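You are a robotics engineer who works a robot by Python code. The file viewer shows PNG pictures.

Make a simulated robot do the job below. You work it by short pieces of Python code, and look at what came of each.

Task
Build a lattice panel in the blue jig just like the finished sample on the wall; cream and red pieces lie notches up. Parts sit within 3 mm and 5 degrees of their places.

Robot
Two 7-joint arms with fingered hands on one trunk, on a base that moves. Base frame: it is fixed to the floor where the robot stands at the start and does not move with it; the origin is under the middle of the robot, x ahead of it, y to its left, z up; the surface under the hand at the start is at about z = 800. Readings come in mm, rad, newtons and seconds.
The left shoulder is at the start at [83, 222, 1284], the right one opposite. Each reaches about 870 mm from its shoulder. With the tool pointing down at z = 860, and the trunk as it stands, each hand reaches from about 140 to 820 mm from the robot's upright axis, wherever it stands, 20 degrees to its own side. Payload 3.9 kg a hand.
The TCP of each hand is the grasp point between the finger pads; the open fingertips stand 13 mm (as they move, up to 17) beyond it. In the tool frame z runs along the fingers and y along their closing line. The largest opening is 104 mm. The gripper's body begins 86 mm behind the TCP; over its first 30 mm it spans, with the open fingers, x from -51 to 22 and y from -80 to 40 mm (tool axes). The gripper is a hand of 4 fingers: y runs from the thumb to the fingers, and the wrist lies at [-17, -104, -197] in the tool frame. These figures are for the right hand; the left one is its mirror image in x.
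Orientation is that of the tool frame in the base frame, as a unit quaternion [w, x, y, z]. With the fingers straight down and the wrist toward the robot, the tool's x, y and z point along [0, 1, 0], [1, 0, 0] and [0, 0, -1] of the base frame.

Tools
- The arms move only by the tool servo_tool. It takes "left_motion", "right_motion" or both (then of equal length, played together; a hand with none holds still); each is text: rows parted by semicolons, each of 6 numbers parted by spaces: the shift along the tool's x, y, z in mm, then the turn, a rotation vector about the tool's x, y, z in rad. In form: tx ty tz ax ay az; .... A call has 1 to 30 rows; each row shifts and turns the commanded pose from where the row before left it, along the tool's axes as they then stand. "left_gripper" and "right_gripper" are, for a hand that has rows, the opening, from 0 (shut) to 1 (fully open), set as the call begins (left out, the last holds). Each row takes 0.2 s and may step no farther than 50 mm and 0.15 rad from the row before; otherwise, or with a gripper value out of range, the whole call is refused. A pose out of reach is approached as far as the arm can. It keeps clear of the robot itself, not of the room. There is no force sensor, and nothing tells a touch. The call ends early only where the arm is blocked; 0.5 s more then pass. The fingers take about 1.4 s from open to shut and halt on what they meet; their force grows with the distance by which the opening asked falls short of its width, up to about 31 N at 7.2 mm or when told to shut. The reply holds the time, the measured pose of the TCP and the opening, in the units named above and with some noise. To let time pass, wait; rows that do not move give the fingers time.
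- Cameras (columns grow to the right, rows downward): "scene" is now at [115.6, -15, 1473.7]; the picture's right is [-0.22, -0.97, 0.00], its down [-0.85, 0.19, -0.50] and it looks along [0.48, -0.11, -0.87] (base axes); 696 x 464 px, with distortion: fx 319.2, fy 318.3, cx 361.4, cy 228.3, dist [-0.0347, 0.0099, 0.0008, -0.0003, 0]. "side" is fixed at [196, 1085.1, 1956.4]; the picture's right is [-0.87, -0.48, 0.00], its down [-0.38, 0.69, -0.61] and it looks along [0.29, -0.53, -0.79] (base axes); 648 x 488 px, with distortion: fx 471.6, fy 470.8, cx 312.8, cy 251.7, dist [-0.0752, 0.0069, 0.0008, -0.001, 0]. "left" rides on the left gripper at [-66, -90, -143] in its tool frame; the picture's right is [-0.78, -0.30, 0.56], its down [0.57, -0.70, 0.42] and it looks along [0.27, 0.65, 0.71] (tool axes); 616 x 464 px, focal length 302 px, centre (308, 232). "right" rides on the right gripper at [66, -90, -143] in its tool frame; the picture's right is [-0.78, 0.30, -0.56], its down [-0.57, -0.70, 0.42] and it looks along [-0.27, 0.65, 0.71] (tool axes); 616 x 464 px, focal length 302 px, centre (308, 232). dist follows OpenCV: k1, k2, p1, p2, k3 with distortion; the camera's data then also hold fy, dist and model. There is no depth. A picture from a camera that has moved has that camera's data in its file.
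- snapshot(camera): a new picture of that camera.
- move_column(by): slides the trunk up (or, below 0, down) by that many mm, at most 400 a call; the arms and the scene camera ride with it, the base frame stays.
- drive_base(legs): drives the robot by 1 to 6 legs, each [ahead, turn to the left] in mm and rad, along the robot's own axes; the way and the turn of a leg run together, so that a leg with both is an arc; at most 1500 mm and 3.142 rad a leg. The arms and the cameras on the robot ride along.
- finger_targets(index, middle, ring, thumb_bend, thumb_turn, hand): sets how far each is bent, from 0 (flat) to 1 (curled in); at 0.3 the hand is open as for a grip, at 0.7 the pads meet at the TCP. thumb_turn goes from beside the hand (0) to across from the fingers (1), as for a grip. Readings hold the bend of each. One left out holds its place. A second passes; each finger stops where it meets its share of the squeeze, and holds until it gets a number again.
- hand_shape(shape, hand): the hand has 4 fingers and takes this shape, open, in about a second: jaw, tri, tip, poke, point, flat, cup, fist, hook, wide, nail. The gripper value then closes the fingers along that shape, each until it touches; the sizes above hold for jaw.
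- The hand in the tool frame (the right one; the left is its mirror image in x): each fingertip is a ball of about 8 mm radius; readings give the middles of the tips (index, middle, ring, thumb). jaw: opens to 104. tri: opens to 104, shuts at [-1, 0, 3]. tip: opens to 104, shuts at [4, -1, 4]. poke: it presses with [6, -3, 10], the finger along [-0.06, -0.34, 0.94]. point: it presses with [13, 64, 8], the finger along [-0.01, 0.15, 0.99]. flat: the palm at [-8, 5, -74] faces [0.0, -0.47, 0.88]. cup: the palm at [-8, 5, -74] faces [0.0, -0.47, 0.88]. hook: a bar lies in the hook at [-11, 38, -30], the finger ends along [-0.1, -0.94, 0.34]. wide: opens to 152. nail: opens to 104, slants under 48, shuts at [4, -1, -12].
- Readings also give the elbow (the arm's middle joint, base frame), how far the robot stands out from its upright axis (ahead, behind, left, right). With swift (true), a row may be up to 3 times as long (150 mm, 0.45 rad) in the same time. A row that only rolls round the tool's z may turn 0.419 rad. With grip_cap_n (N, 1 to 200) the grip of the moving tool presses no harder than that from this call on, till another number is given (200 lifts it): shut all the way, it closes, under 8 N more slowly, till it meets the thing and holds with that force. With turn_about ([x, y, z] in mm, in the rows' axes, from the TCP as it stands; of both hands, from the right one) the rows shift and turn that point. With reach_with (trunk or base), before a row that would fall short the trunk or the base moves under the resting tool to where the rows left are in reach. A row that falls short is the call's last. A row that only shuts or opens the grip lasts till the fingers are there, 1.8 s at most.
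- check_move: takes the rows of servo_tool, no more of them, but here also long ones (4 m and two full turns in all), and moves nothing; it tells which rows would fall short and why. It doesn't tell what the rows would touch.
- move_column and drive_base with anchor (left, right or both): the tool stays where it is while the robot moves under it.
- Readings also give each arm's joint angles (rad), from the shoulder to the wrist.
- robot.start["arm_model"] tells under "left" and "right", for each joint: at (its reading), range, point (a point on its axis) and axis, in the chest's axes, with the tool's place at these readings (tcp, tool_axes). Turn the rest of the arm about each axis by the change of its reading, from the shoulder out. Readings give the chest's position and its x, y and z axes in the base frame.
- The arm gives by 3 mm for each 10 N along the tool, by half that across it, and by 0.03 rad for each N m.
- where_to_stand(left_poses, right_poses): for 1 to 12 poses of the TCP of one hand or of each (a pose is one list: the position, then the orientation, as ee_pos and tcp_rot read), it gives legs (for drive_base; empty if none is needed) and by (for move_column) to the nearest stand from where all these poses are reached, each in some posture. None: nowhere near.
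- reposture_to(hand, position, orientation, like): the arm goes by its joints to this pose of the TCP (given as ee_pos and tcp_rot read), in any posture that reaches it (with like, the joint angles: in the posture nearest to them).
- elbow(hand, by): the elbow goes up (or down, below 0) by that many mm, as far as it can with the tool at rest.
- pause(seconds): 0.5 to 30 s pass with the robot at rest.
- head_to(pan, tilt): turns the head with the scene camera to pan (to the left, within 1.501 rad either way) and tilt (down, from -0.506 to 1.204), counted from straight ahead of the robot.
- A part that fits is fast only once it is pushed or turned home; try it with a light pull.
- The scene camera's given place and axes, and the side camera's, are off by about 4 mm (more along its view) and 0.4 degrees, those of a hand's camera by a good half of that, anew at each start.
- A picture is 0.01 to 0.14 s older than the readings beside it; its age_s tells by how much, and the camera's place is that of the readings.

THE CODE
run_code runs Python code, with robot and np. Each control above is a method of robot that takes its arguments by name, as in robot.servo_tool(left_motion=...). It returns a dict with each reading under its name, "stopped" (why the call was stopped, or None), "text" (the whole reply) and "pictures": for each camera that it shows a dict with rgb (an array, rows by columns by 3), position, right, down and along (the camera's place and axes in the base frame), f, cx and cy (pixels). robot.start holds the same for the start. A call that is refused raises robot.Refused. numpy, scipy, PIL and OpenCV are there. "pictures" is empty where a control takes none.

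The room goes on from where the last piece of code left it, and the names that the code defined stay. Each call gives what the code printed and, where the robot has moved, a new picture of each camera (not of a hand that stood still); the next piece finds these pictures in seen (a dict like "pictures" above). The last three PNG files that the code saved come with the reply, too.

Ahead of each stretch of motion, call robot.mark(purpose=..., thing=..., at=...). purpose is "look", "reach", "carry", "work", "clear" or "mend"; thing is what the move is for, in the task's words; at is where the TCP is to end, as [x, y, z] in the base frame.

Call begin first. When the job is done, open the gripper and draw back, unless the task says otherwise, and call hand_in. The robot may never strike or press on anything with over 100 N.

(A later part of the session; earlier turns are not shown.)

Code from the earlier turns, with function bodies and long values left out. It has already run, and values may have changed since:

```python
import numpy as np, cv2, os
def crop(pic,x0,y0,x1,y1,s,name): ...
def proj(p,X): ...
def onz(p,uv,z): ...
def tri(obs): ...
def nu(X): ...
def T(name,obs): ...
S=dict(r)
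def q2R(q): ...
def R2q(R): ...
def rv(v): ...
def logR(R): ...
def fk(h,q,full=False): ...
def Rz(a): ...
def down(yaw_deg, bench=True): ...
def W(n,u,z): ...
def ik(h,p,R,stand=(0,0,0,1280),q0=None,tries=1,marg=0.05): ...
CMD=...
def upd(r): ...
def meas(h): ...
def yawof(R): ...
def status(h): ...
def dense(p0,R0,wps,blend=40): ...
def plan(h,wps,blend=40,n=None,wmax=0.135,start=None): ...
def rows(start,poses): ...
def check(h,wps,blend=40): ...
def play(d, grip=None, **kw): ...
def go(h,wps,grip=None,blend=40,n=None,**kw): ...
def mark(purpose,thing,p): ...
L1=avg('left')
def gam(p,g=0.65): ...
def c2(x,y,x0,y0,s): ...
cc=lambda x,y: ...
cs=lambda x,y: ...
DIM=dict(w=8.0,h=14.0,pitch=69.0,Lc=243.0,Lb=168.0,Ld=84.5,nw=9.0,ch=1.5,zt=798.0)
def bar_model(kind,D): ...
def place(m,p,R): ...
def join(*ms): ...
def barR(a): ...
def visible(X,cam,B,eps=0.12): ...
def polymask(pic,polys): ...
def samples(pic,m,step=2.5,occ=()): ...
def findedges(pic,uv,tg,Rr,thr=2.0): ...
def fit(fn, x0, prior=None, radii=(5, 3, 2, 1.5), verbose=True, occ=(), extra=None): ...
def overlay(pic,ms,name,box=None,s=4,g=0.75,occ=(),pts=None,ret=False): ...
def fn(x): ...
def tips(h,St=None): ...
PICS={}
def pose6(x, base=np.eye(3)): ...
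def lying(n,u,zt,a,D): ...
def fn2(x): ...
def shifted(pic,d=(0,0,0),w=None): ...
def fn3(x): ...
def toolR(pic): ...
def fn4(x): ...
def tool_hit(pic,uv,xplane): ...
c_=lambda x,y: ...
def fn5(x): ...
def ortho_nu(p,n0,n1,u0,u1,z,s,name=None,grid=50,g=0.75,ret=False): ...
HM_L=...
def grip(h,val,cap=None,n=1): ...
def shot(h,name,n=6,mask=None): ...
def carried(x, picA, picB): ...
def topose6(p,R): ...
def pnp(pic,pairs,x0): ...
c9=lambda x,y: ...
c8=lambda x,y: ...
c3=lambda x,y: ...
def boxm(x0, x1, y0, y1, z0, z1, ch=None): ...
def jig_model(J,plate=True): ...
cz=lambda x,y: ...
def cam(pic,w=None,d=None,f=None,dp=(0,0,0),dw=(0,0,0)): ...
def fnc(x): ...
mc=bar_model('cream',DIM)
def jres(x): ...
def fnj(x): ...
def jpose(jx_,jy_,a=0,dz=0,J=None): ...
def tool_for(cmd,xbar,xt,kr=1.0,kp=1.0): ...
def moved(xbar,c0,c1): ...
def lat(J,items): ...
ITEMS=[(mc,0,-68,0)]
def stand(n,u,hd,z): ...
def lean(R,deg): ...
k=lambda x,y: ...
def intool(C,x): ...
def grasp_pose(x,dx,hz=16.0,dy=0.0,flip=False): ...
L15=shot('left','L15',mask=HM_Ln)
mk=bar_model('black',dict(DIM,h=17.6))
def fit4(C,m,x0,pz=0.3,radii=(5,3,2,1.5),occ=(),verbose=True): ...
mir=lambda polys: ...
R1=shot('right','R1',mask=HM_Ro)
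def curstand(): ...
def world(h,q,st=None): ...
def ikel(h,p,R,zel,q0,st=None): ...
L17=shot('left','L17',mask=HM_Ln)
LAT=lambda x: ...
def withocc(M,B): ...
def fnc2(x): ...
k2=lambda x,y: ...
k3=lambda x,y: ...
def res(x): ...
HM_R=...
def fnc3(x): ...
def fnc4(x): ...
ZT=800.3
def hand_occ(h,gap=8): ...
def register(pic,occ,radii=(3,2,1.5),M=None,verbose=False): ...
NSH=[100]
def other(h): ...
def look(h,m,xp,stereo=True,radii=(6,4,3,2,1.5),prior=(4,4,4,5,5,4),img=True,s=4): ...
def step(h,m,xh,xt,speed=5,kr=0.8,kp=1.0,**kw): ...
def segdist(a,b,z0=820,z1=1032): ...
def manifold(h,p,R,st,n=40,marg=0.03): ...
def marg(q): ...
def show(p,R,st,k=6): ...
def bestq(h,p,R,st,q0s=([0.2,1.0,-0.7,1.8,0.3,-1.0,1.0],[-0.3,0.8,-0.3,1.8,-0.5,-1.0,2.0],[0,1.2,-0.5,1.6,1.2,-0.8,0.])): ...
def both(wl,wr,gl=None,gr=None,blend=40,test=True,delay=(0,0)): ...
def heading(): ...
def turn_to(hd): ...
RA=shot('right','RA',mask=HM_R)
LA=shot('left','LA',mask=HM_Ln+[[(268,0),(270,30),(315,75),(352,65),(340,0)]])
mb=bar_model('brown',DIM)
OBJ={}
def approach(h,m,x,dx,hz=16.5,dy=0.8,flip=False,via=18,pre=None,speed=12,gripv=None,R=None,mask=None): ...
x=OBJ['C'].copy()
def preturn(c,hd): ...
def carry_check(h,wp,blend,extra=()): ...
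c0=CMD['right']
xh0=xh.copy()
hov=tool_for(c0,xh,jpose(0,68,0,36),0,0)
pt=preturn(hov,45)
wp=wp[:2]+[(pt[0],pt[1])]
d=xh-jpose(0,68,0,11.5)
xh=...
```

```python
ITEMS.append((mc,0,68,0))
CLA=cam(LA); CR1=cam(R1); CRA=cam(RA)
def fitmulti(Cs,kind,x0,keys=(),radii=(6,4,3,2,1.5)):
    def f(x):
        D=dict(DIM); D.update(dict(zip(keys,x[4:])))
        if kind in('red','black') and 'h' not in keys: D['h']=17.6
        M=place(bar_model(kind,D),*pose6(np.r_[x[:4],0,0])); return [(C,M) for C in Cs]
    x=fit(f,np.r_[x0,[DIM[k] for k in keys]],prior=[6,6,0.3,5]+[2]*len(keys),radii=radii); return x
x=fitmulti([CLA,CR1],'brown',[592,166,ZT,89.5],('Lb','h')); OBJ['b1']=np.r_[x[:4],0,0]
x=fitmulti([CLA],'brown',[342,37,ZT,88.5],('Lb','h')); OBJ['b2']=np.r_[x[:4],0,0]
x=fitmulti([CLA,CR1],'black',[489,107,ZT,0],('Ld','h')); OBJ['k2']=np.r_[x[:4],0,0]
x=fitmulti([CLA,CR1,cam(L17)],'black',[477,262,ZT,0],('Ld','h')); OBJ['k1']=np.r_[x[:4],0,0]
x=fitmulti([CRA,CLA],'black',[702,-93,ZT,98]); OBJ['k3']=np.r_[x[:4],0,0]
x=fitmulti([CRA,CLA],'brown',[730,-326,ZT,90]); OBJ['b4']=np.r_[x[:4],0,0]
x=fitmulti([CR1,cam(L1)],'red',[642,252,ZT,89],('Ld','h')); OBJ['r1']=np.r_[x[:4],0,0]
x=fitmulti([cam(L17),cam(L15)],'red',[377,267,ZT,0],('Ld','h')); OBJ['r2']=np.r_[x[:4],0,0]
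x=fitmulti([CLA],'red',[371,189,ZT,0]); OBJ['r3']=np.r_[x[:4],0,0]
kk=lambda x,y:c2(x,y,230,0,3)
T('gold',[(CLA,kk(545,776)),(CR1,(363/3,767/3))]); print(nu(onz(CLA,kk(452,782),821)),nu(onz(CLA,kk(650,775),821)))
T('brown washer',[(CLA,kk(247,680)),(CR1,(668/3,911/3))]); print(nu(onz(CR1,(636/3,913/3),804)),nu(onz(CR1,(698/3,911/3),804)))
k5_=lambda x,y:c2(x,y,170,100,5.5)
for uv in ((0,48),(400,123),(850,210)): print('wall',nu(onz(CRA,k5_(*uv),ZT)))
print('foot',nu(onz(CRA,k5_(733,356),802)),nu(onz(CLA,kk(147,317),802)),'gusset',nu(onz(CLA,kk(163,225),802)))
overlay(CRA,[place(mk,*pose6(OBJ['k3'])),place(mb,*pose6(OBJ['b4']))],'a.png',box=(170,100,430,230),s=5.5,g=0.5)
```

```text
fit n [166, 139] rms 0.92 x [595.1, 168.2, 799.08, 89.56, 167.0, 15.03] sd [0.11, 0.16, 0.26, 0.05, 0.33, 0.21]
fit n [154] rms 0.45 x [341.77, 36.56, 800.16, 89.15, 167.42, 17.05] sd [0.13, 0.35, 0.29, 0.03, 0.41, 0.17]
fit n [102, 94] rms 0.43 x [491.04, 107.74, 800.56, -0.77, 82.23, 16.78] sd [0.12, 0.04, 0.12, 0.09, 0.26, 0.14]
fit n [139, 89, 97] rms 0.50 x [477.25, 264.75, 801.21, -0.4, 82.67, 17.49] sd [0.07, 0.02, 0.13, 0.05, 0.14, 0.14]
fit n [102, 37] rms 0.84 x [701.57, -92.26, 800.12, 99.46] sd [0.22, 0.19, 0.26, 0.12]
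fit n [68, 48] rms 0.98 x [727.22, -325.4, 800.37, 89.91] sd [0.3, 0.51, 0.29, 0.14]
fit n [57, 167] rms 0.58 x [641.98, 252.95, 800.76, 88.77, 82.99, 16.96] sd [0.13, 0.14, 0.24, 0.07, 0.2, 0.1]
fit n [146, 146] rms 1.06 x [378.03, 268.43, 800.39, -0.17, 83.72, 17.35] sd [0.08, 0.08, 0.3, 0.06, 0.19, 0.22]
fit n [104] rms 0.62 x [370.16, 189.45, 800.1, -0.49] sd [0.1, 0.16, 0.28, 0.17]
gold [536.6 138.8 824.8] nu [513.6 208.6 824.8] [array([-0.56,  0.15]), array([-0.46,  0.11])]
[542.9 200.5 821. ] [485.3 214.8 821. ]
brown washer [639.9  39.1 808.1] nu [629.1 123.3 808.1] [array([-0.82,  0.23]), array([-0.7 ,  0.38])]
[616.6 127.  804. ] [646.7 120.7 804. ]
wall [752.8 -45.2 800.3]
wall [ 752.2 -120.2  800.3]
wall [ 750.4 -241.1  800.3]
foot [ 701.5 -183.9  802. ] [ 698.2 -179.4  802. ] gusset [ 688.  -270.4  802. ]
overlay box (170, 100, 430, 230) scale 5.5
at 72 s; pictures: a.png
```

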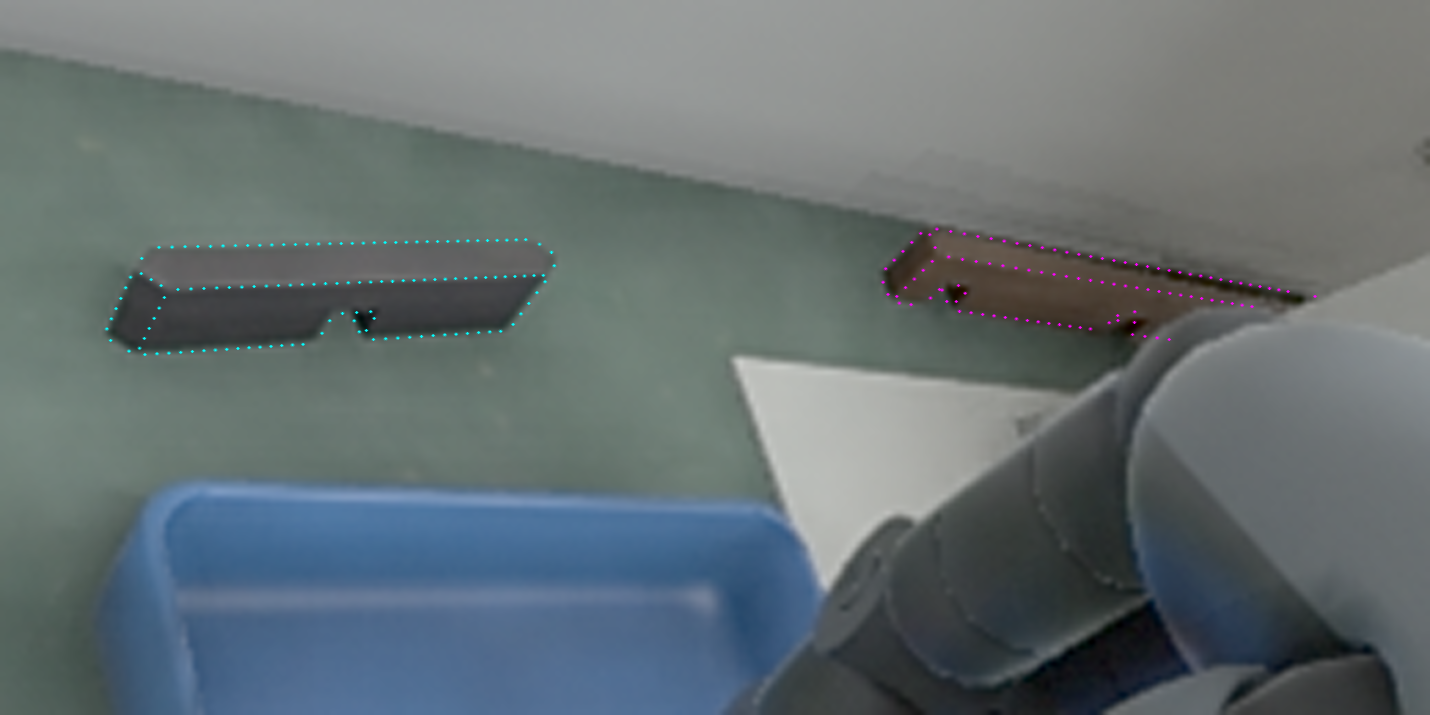

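```python
DIM.update(Lb=168.0,Ld=83.5); mb=bar_model('brown',DIM); mr=bar_model('red',dict(DIM,h=17.7)); mk=bar_model('black',dict(DIM,h=17.7))
def hover(h,m,x,dx,wps,hz=42,flip=False,gripv=None,blend=30,R=None,others=(),thing=None):
    x=np.array(x,float); g=grasp_pose(x,dx,hz,0.8,flip)
    if R is not None: g=(g[0],g[1]@R)
    wp=wps+[(g[0],g[1])]
    assert carry_check(h,wp,blend,[(g[0]-[0,0,hz-16],g[1])])
    if thing: mark('reach',thing,g[0]-[0,0,hz-16.5])
    go(h,wp,blend=blend,grip=gripv)
    NSH[0]+=1; A=shot(h,'%s%d'%(h[0],NSH[0]),mask=HM_R if h=='right' else HM_L); C=cam(A)
    x1=fit4(C,m,x,pz=0.3,radii=(6,4,3,2,1.5))
    uv=proj(C,place(m,*pose6(x1))[0].reshape(-1,3)); box=(max(int(uv[:,0].min())-70,0),max(int(uv[:,1].min())-70,0),min(int(uv[:,0].max())+70,616),min(int(uv[:,1].max())+70,464))
    overlay(C,[place(m,*pose6(x1))],'a.png',box=box,s=4,g=0.55); print(' moved',np.round(x1-x,1))
    return x1,C
c0=CMD['right']
mark('clear','cream piece',c0[0]+[0,0,35])
grip('right',0.21)
x=OBJ['b1'].copy(); x[0]=594; x[2]=ZT
xo,C=hover('right',mb,x,32,[(c0[0]+[0,0,38],c0[1],20),(W(560,230,868),down(0))],blend=20,thing='brown piece')
```

```text
right t 73.6 nu [353.4 432.8 827.4] yaw 0.45 err [-0.1  0.5 -0.8] rot [0.23 0.31 0.16] gap 21.0 stopped None
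   tips [[7.9, 19.0, 4.2], [-10.9, 18.3, 4.0], [-30.1, -6.5, -55.0], [0.4, -19.9, 3.1]] q [0.724, -0.024, -1.157, 1.094, 0.016, -1.66, 1.984] elbow [ 306.3   74.3 1065.3] chest [0.4, -1.0, 1277.1]
11 every row is in reach
right t 76.2 nu [595.9 199.4 840.2] yaw -0.26 err [ 0.8 -0.8 -2.1] rot [0.26 0.23 0.17] gap 21.1 stopped None
   tips [[7.9, 19.0, 4.2], [-10.9, 18.3, 4.0], [-30.0, -6.9, -53.9], [0.4, -19.9, 3.1]] q [0.328, 0.771, -0.794, 1.723, 0.131, -1.428, 1.655] elbow [ 413.8 -153.1 1076. ] chest [0.5, -1.3, 1277.3]
fit n [135] rms 0.62 x [594.51, 168.27, 800.48, 89.49] sd [0.08, 0.07, 0.16, 0.03]
overlay box (132, 181, 476, 456) scale 4.0
 moved [ 0.5  0.1  0.2 -0.1  0.   0. ]
at 76 s; pictures: scene, right, side, a.png
```

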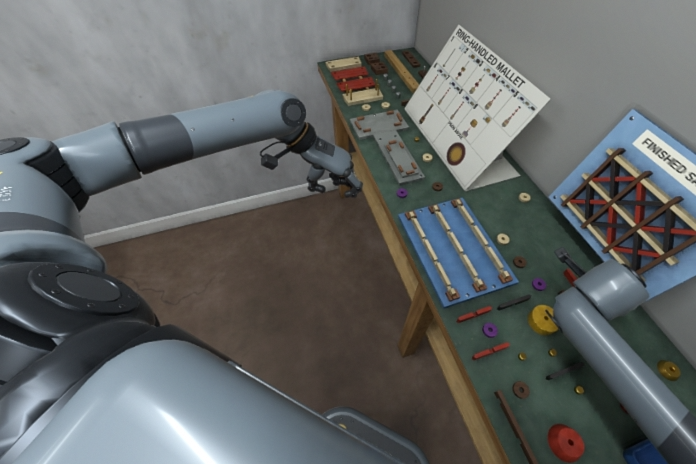

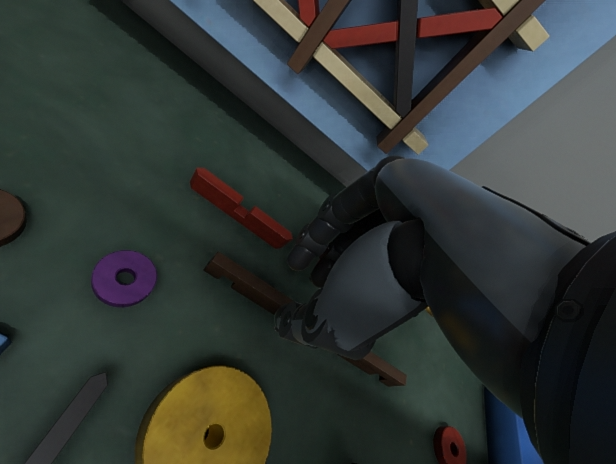

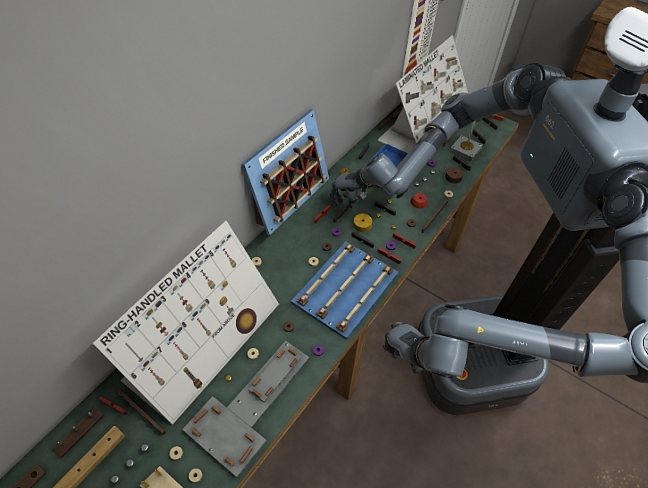

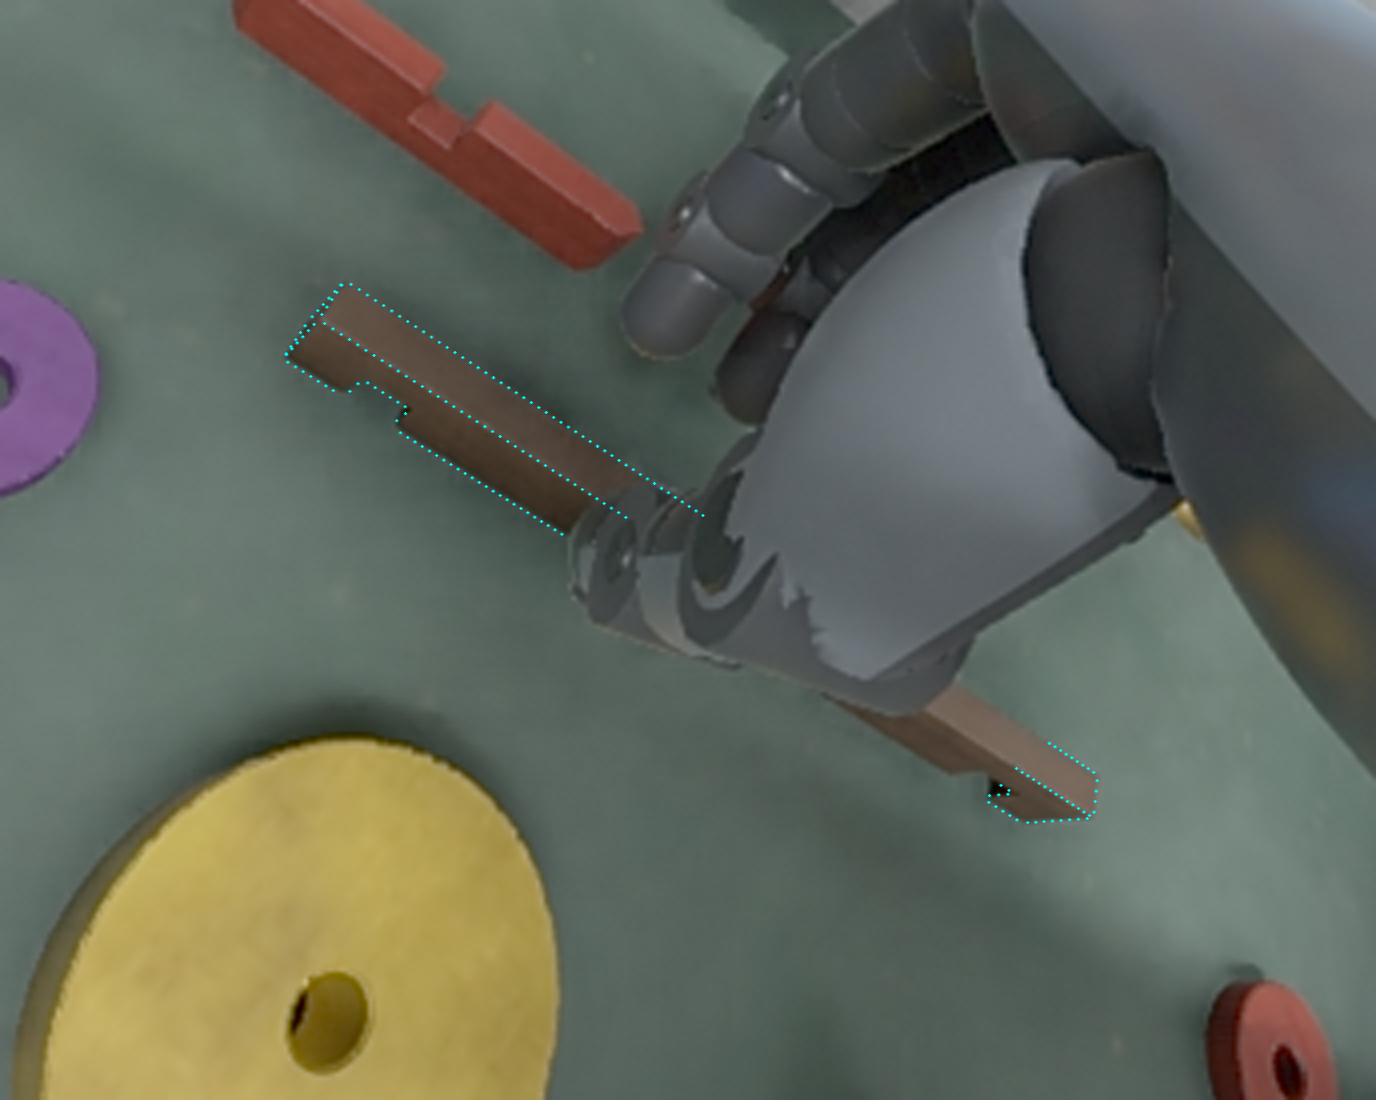

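```python
def descend(h,m,x,dx,hz=16.5,dy=0.8,flip=False,speed=10,R=None,mask=None,gripv=None):
    x=np.array(x,float); g=grasp_pose(x,dx,hz,dy,flip)
    if R is not None: g=(g[0],g[1]@R)
    go(h,[(g[0],g[1],speed)],grip=gripv)
    NSH[0]+=1; A=shot(h,'%s%d'%(h[0],NSH[0]),mask=mask or (HM_R if h=='right' else HM_L)); C=cam(A)
    x1=fit(lambda x:[(C,place(m,*pose6(x)))],x,prior=[3,3,0.5,2,0.7,0.3],radii=(5,3,2,1.5))
    o,R_=intool(C,x1); print(' in tool',np.round(o,1),'axis',np.round(R_[:,0],3),'moved',np.round(x1-x,1))
    uv=proj(C,place(m,*pose6(x1))[0].reshape(-1,3)); box=(max(int(uv[:,0].min())-50,0),max(int(uv[:,1].min())-60,0),min(int(uv[:,0].max())+50,616),min(int(uv[:,1].max())+50,464))
    overlay(C,[place(m,*pose6(x1))],'a.png',box=box,s=4,g=0.55,pts=[(C['tcp']+C['Rt']@t,8) for t in S[h+'_fingertips']])
    return x1
xh=descend('right',mb,xo,32,hz=17,dy=0.3)
```

```text
right t 77.2 nu [595.6 201.5 815. ] yaw -0.26 err [ 0.5  1.3 -2.5] rot [0.18 0.31 0.25] gap 21.1 stopped None
   tips [[7.9, 19.0, 4.2], [-10.9, 18.3, 4.0], [-30.0, -6.9, -53.9], [0.4, -19.9, 3.1]] q [0.326, 0.738, -0.82, 1.648, 0.098, -1.374, 1.674] elbow [ 411.3 -149.4 1071.5] chest [0.6, -1.2, 1277.3]
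fit n [169] rms 0.48 x [595.02, 167.5, 800.35, 89.39, -1.05, 0.45] sd [0.15, 0.08, 0.26, 0.1, 0.2, 0.17]
 in tool [-33.4  -0.3  15.8] axis [1.    0.008 0.012] moved [ 0.5 -0.8 -0.1 -0.1 -1.   0.5]
overlay box (167, 175, 486, 435) scale 4.0
at 77 s; pictures: scene, right, side, a.png
```

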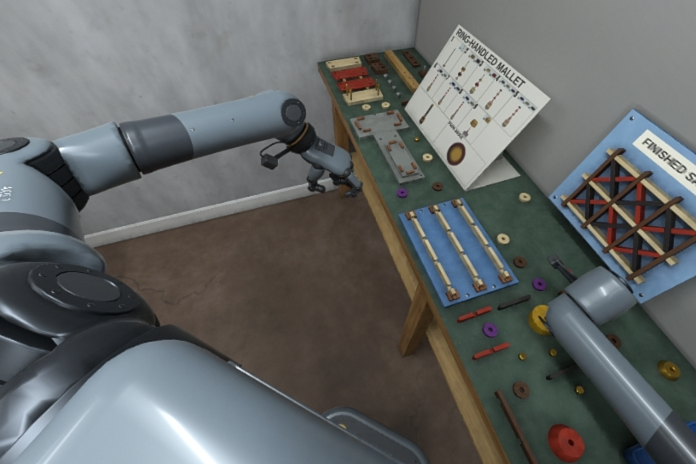

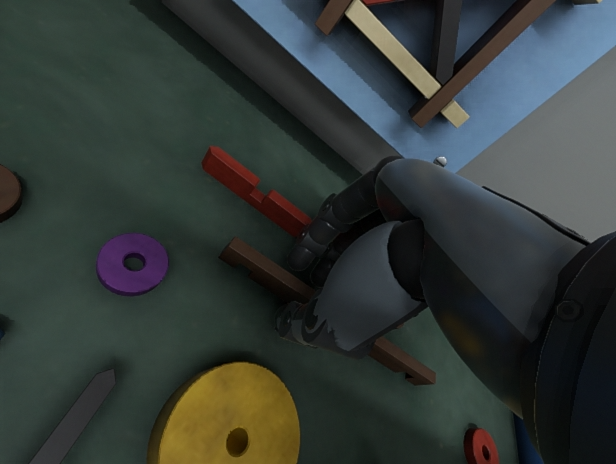

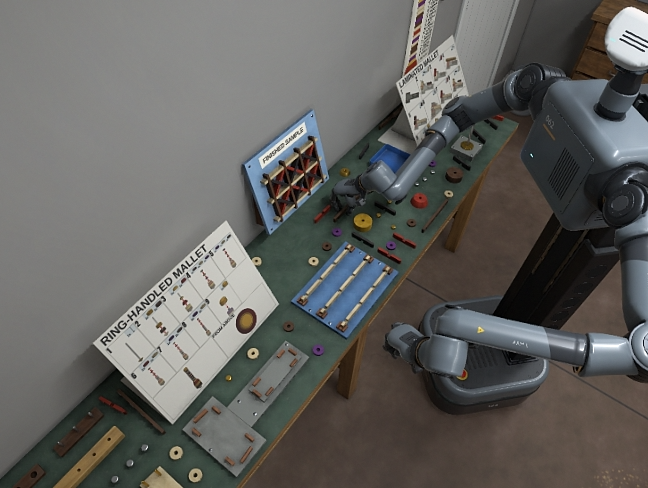

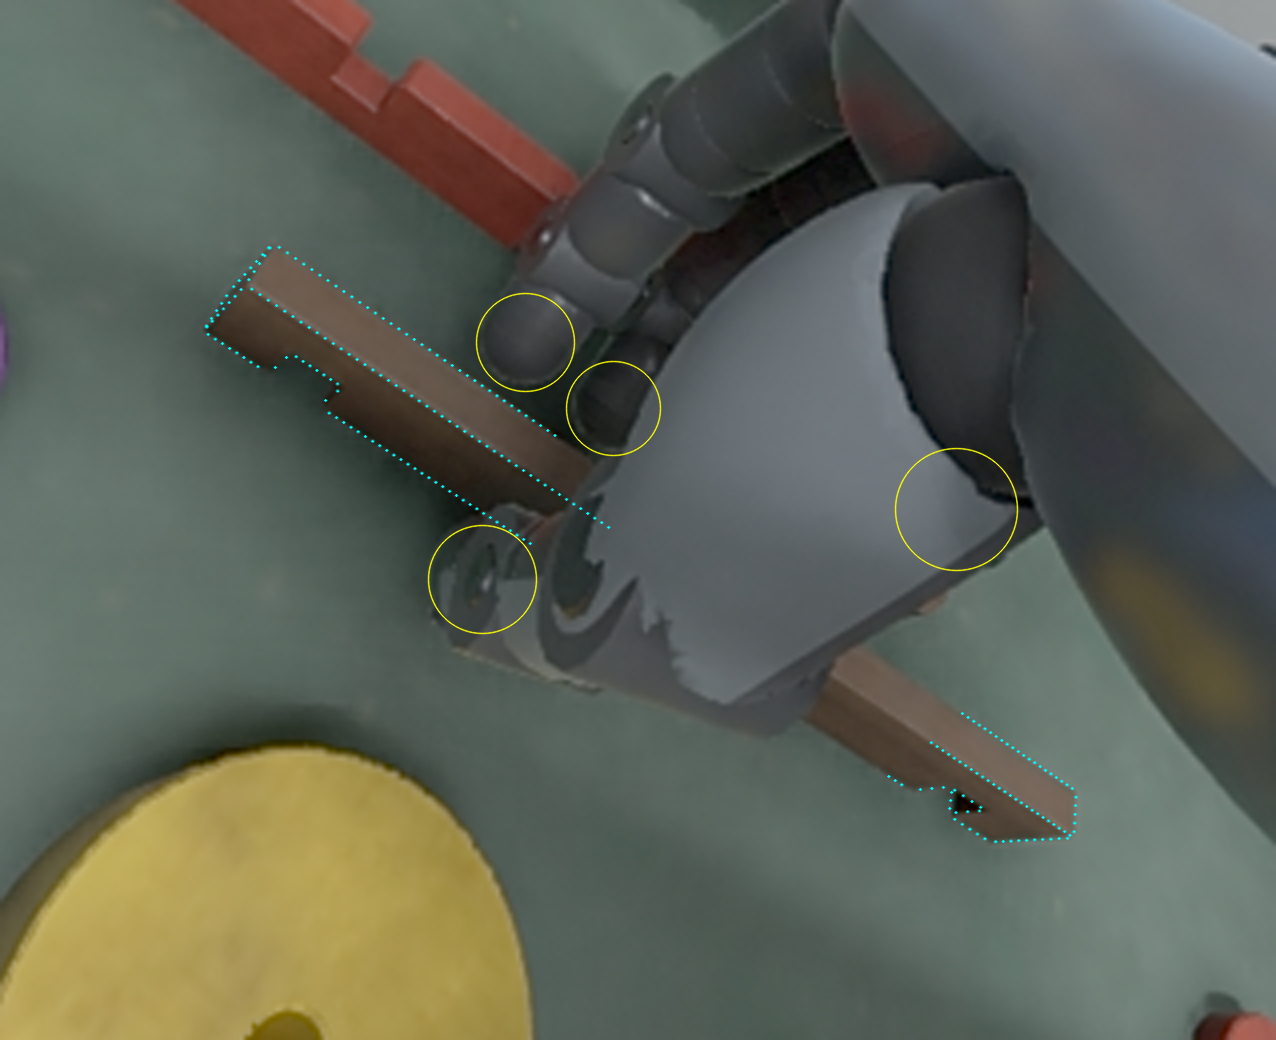

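```python
def carry(h,m,xh,xt,mids,thing,blend=40,lift=38,hz=30,hd=None,**kw):
    c0=CMD[h]; xa_=np.array(xt,float); xa_[2]+=hz; hov=tool_for(c0,xh,xa_,0,0)
    end=hov if hd is None else preturn(hov,hd)
    wp=[(c0[0]+[0,0,lift],c0[1],20)]+list(mids)+([(end[0]+[0,0,8],end[1],40),(end[0],end[1],20)] if hd is None else [(end[0],end[1])])
    assert carry_check(h,wp,blend,[(end[0]-[0,0,hz],end[1])])
    mark('carry',thing,hov[0]-[0,0,hz])
    go(h,wp,blend=blend)
    if hd is not None: turn_to(hd)
    x,cams=look(h,m,moved(xh,c0,CMD[h]),radii=(9,6,4,3,2,1.5),**kw)
    print('piece - place',np.round(x-np.array(xt),2)); return x
def wrap(x,ref):
    x=np.array(x,float); x[3]=ref[3]+(x[3]-ref[3]+180)%360-180; return x
_moved=moved
grip('right',0,14,n=2)
XT=jpose(34,0,90)
xh=carry('right',mb,xh,XT,[(W(500,300,880),down(35))],'brown piece',hz=30)
```

```text
right t 78.9 nu [595.4 201.1 815.1] yaw -0.27 err [ 0.3  0.9 -2.4] rot [0.17 0.15 0.25] gap 2.1 stopped None
   tips [[8.0, 9.4, 4.7], [-10.8, 8.7, 4.1], [-30.0, -6.6, -60.6], [-1.0, -9.4, 2.4]] q [0.325, 0.738, -0.82, 1.649, 0.098, -1.375, 1.674] elbow [ 411.3 -149.4 1071.5] chest [0.5, -1.2, 1277.2]
16 every row is in reach
right t 82.4 nu [388.8 475.2 859.5] yaw 89.80 err [0.5 1.1 0.1] rot [0.15 0.45 0.08] gap 2.1 stopped None
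   tips [[8.0, 9.4, 4.7], [-10.8, 8.7, 4.1], [-29.8, -4.2, -65.0], [-1.0, -9.4, 2.4]] q [0.885, 0.438, -1.21, 1.388, 0.738, -0.768, 0.44] elbow [ 424.8   23.7 1123.4] chest [0.6, -1.4, 1277.4]
 reg right [ 0.4 -0.7 -0.5] [-0.01  0.08  0.01]
 reg left [1.1 0.1 0.6] [-0.01  0.01  0.02]
fit n [186, 30] rms 0.69 x [421.13, 473.95, 843.3, 179.37, 1.67, -1.72] sd [0.05, 0.06, 0.09, 0.04, 0.18, 0.06]
 in tool [-33.   -0.8  16.1] axis [ 1.     0.008 -0.022] up [-0.023  0.035 -0.999]
overlay box (174, 187, 477, 430) scale 4.0
overlay box (212, 76, 376, 205) scale 6.0
piece - place [ 0.11 -0.25 31.   -0.26  1.67 -1.72]
at 82 s; pictures: scene, right, side, a.png, b.png
```

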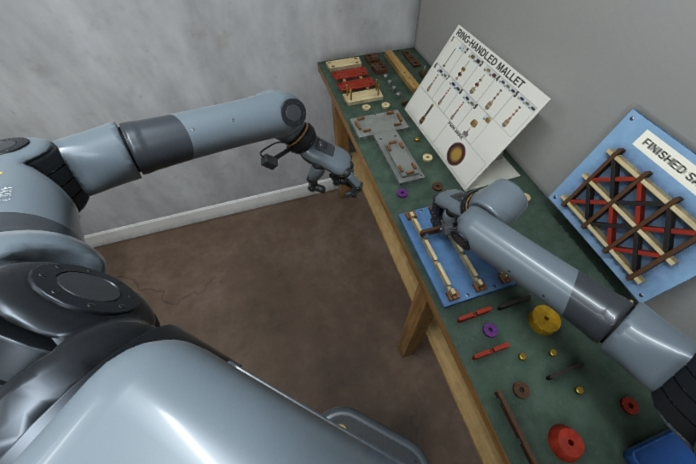

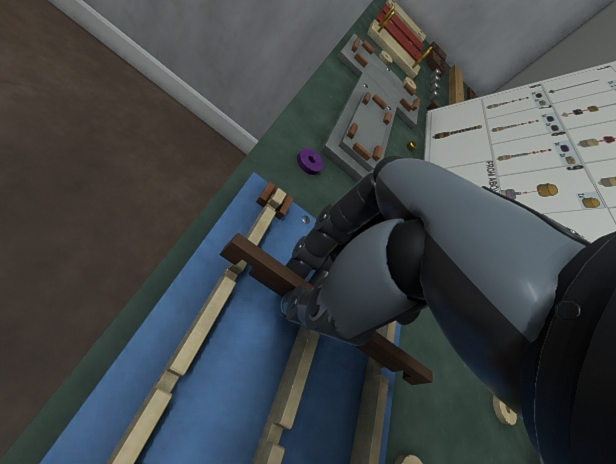

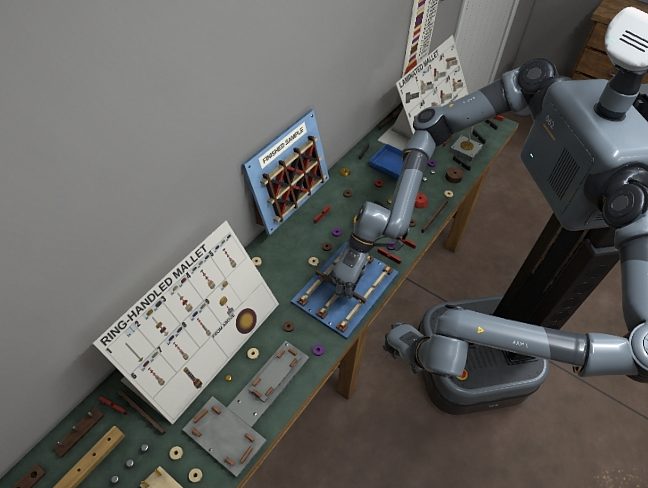

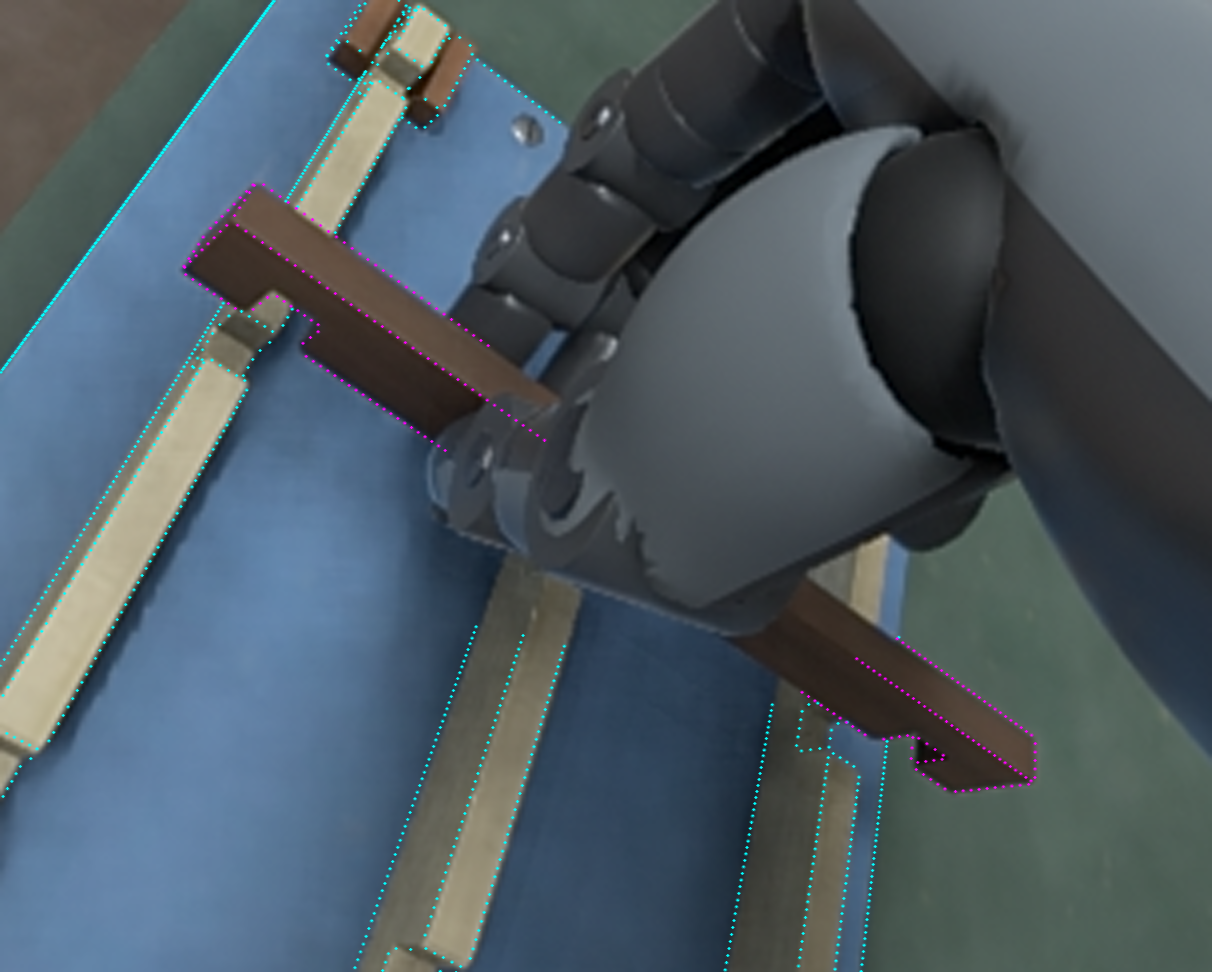

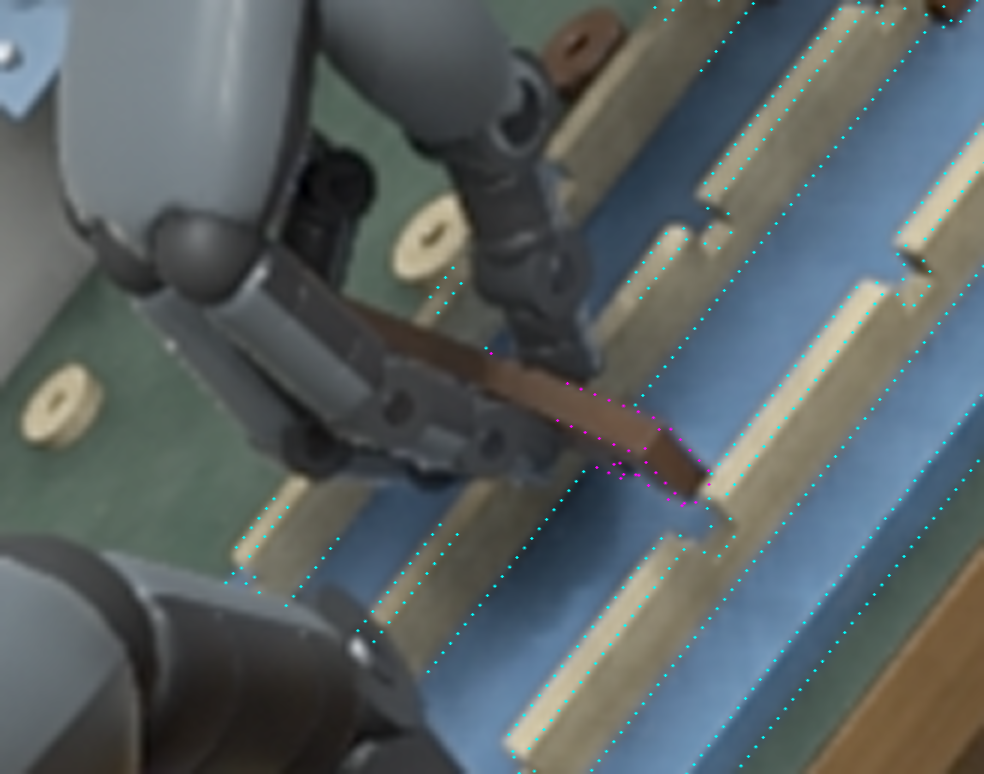

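```python
import inspect
XT=jpose(34,0,90); print(XT,xh)
xh=wrap(xh,XT)
mark('carry','brown bar',tool_for(CMD['right'],xh,XT,0.8,1)[0])
xh=step('right',mb,xh,jpose(34,0,90,10.5),speed=8); xh=wrap(xh,XT); print(xh-XT)
```

```text
[421.01956089 474.19929107 812.3        179.63         0.
   0.        ] [421.13390779 473.9516742  843.29872308 179.36621783   1.66667348
  -1.71694019]
right t 83.7 nu [387.5 474.  836.8] yaw 90.05 err [-0.2  0.1 -1.1] rot [0.18 0.19 0.07] gap 3.6 stopped None
   tips [[7.0, 9.6, 3.8], [-11.2, 8.8, 3.6], [-29.8, -4.2, -65.0], [-0.3, -9.6, 1.9]] q [0.846, 0.41, -1.227, 1.344, 0.648, -0.716, 0.461] elbow [ 414.3   24.7 1108.6] chest [0.4, -1.0, 1277.4]
 reg right [ 0.5 -0.1  0.1] [0.   0.18 0.05]
 reg left [0.8 0.3 0.8] [-0.01  0.    0.02]
fit n [184, 31] rms 0.64 x [420.85, 473.46, 823.63, 178.48, 0.45, 1.29] sd [0.06, 0.07, 0.09, 0.04, 0.19, 0.06]
 in tool [-32.9  -1.   14.7] axis [ 1.     0.025 -0.   ] up [-0.001  0.038 -0.999]
overlay box (174, 186, 481, 433) scale 4.0
overlay box (220, 82, 385, 217) scale 6.0
err to aim [-0.17 -0.74  0.83 -1.15  0.45  1.29] height over plate 11.3
[-0.16732813 -0.73950745 11.32514871 -1.14778378  0.45207953  1.2899558 ]
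at 84 s; pictures: scene, right, side, a.png, b.png
```

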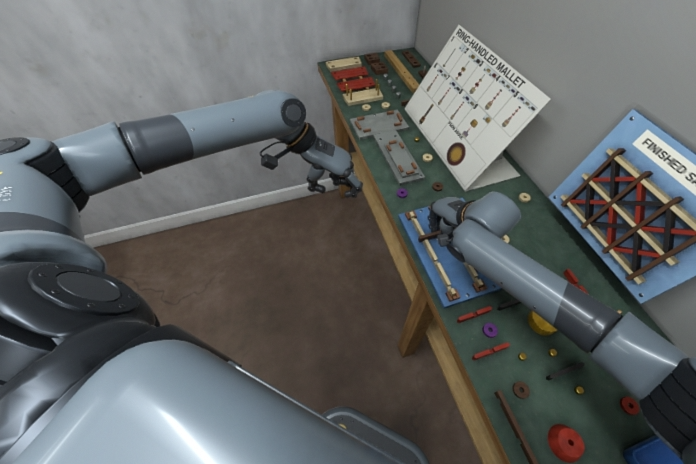

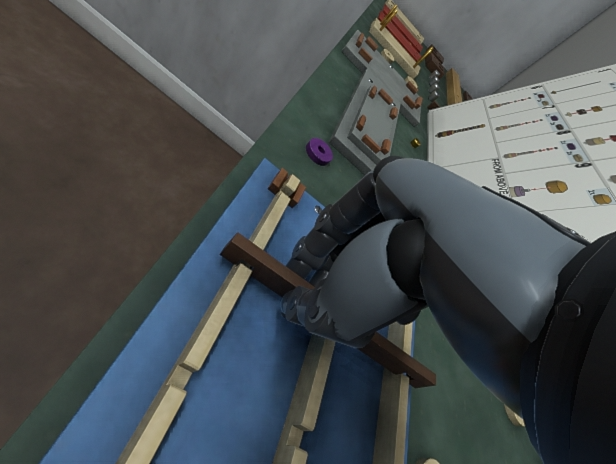

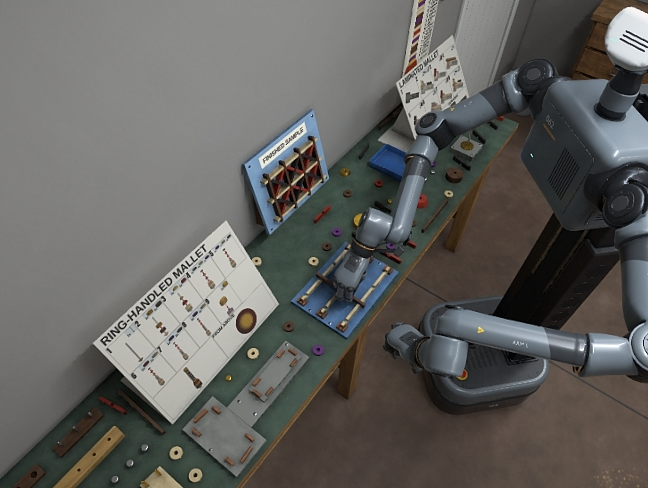

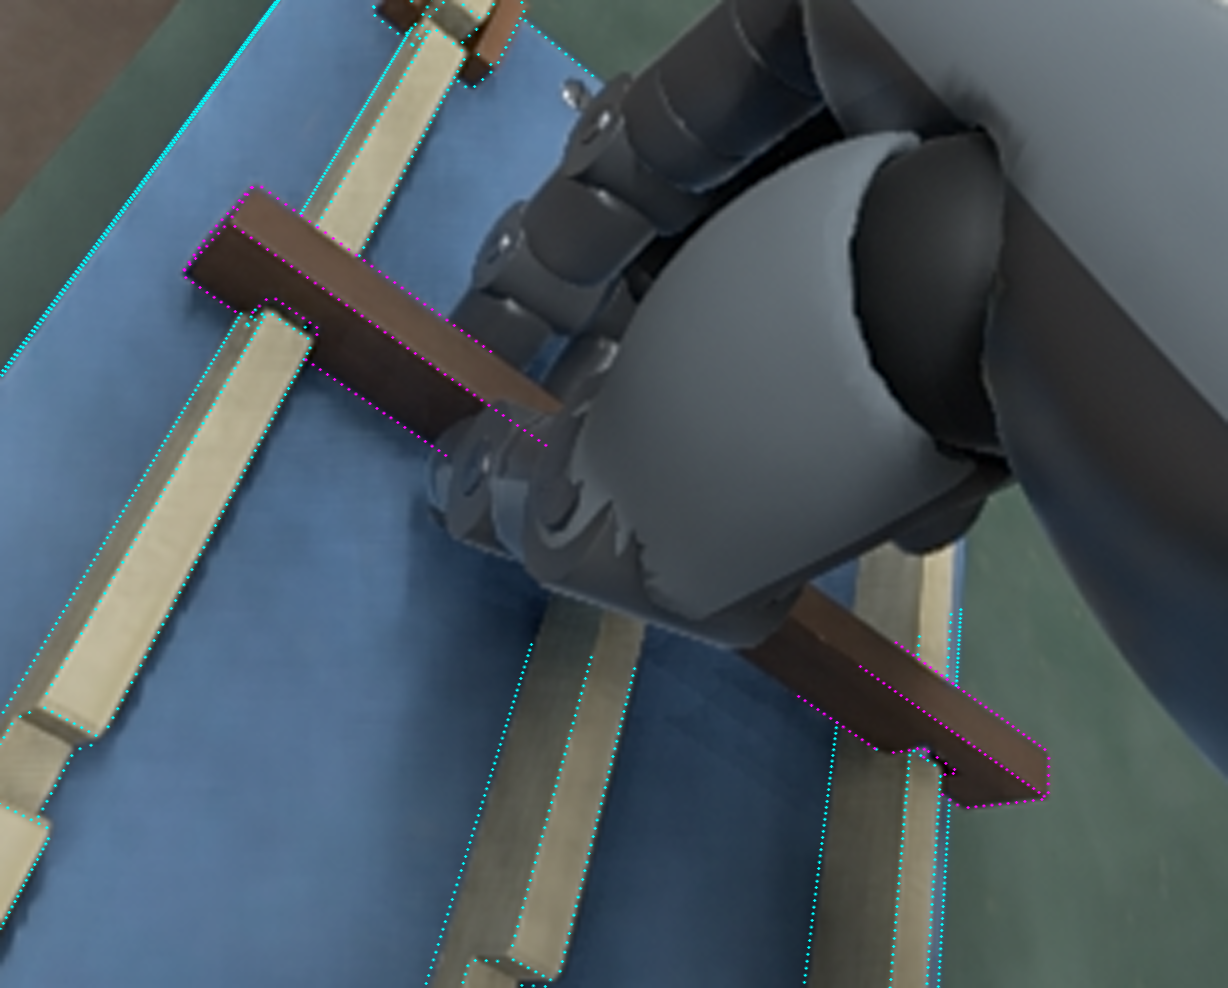

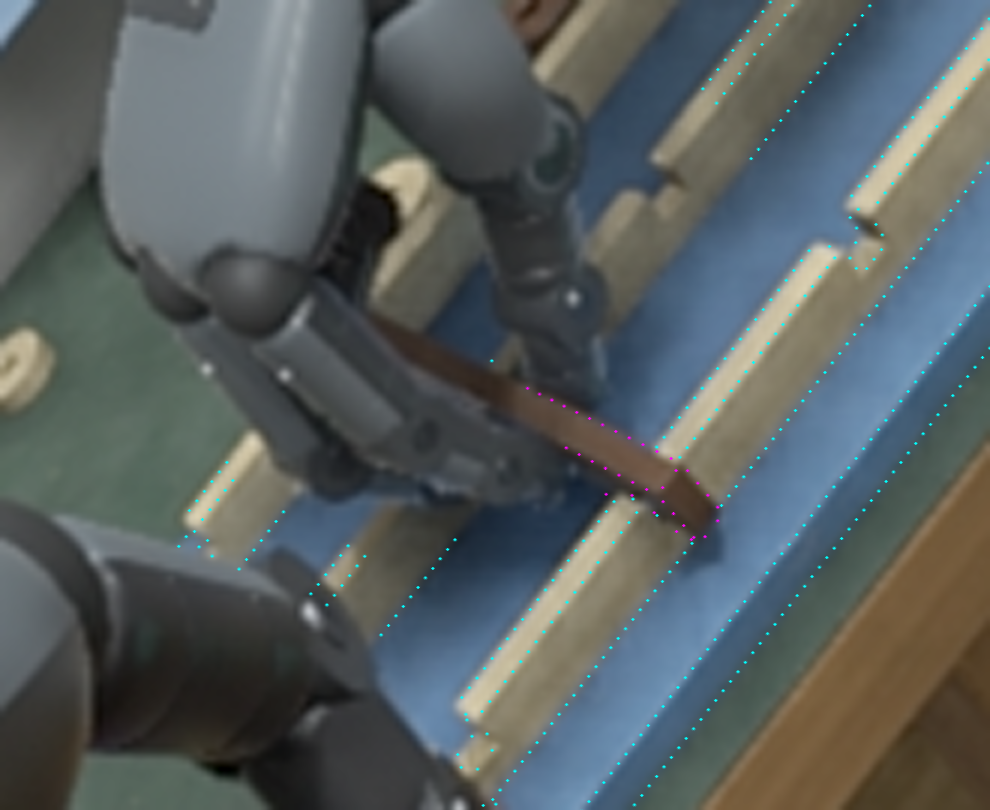

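```python
A=PICS['r111']
crop(gam(A,0.5) if True else A,360,320,460,410,10,'a.png')
crop(gam(A,0.6),210,215,310,305,10,'b.png')
B=PICS['r110']; crop(gam(B,0.5),360,320,460,410,10,'c.png')
CB=cam(B); print(intool(CB,[421.13,473.95,843.3,179.37,1.67,-1.72]))
```

```text
(array([-33.03748039,  -0.80107169,  16.05991969]), array([[ 0.99971933,  0.00723261, -0.02256002],
       [ 0.00801166, -0.99936791,  0.03463525],
       [-0.02229525, -0.03480627, -0.99914536]]))
at 84 s; pictures: a.png, b.png, c.png
```

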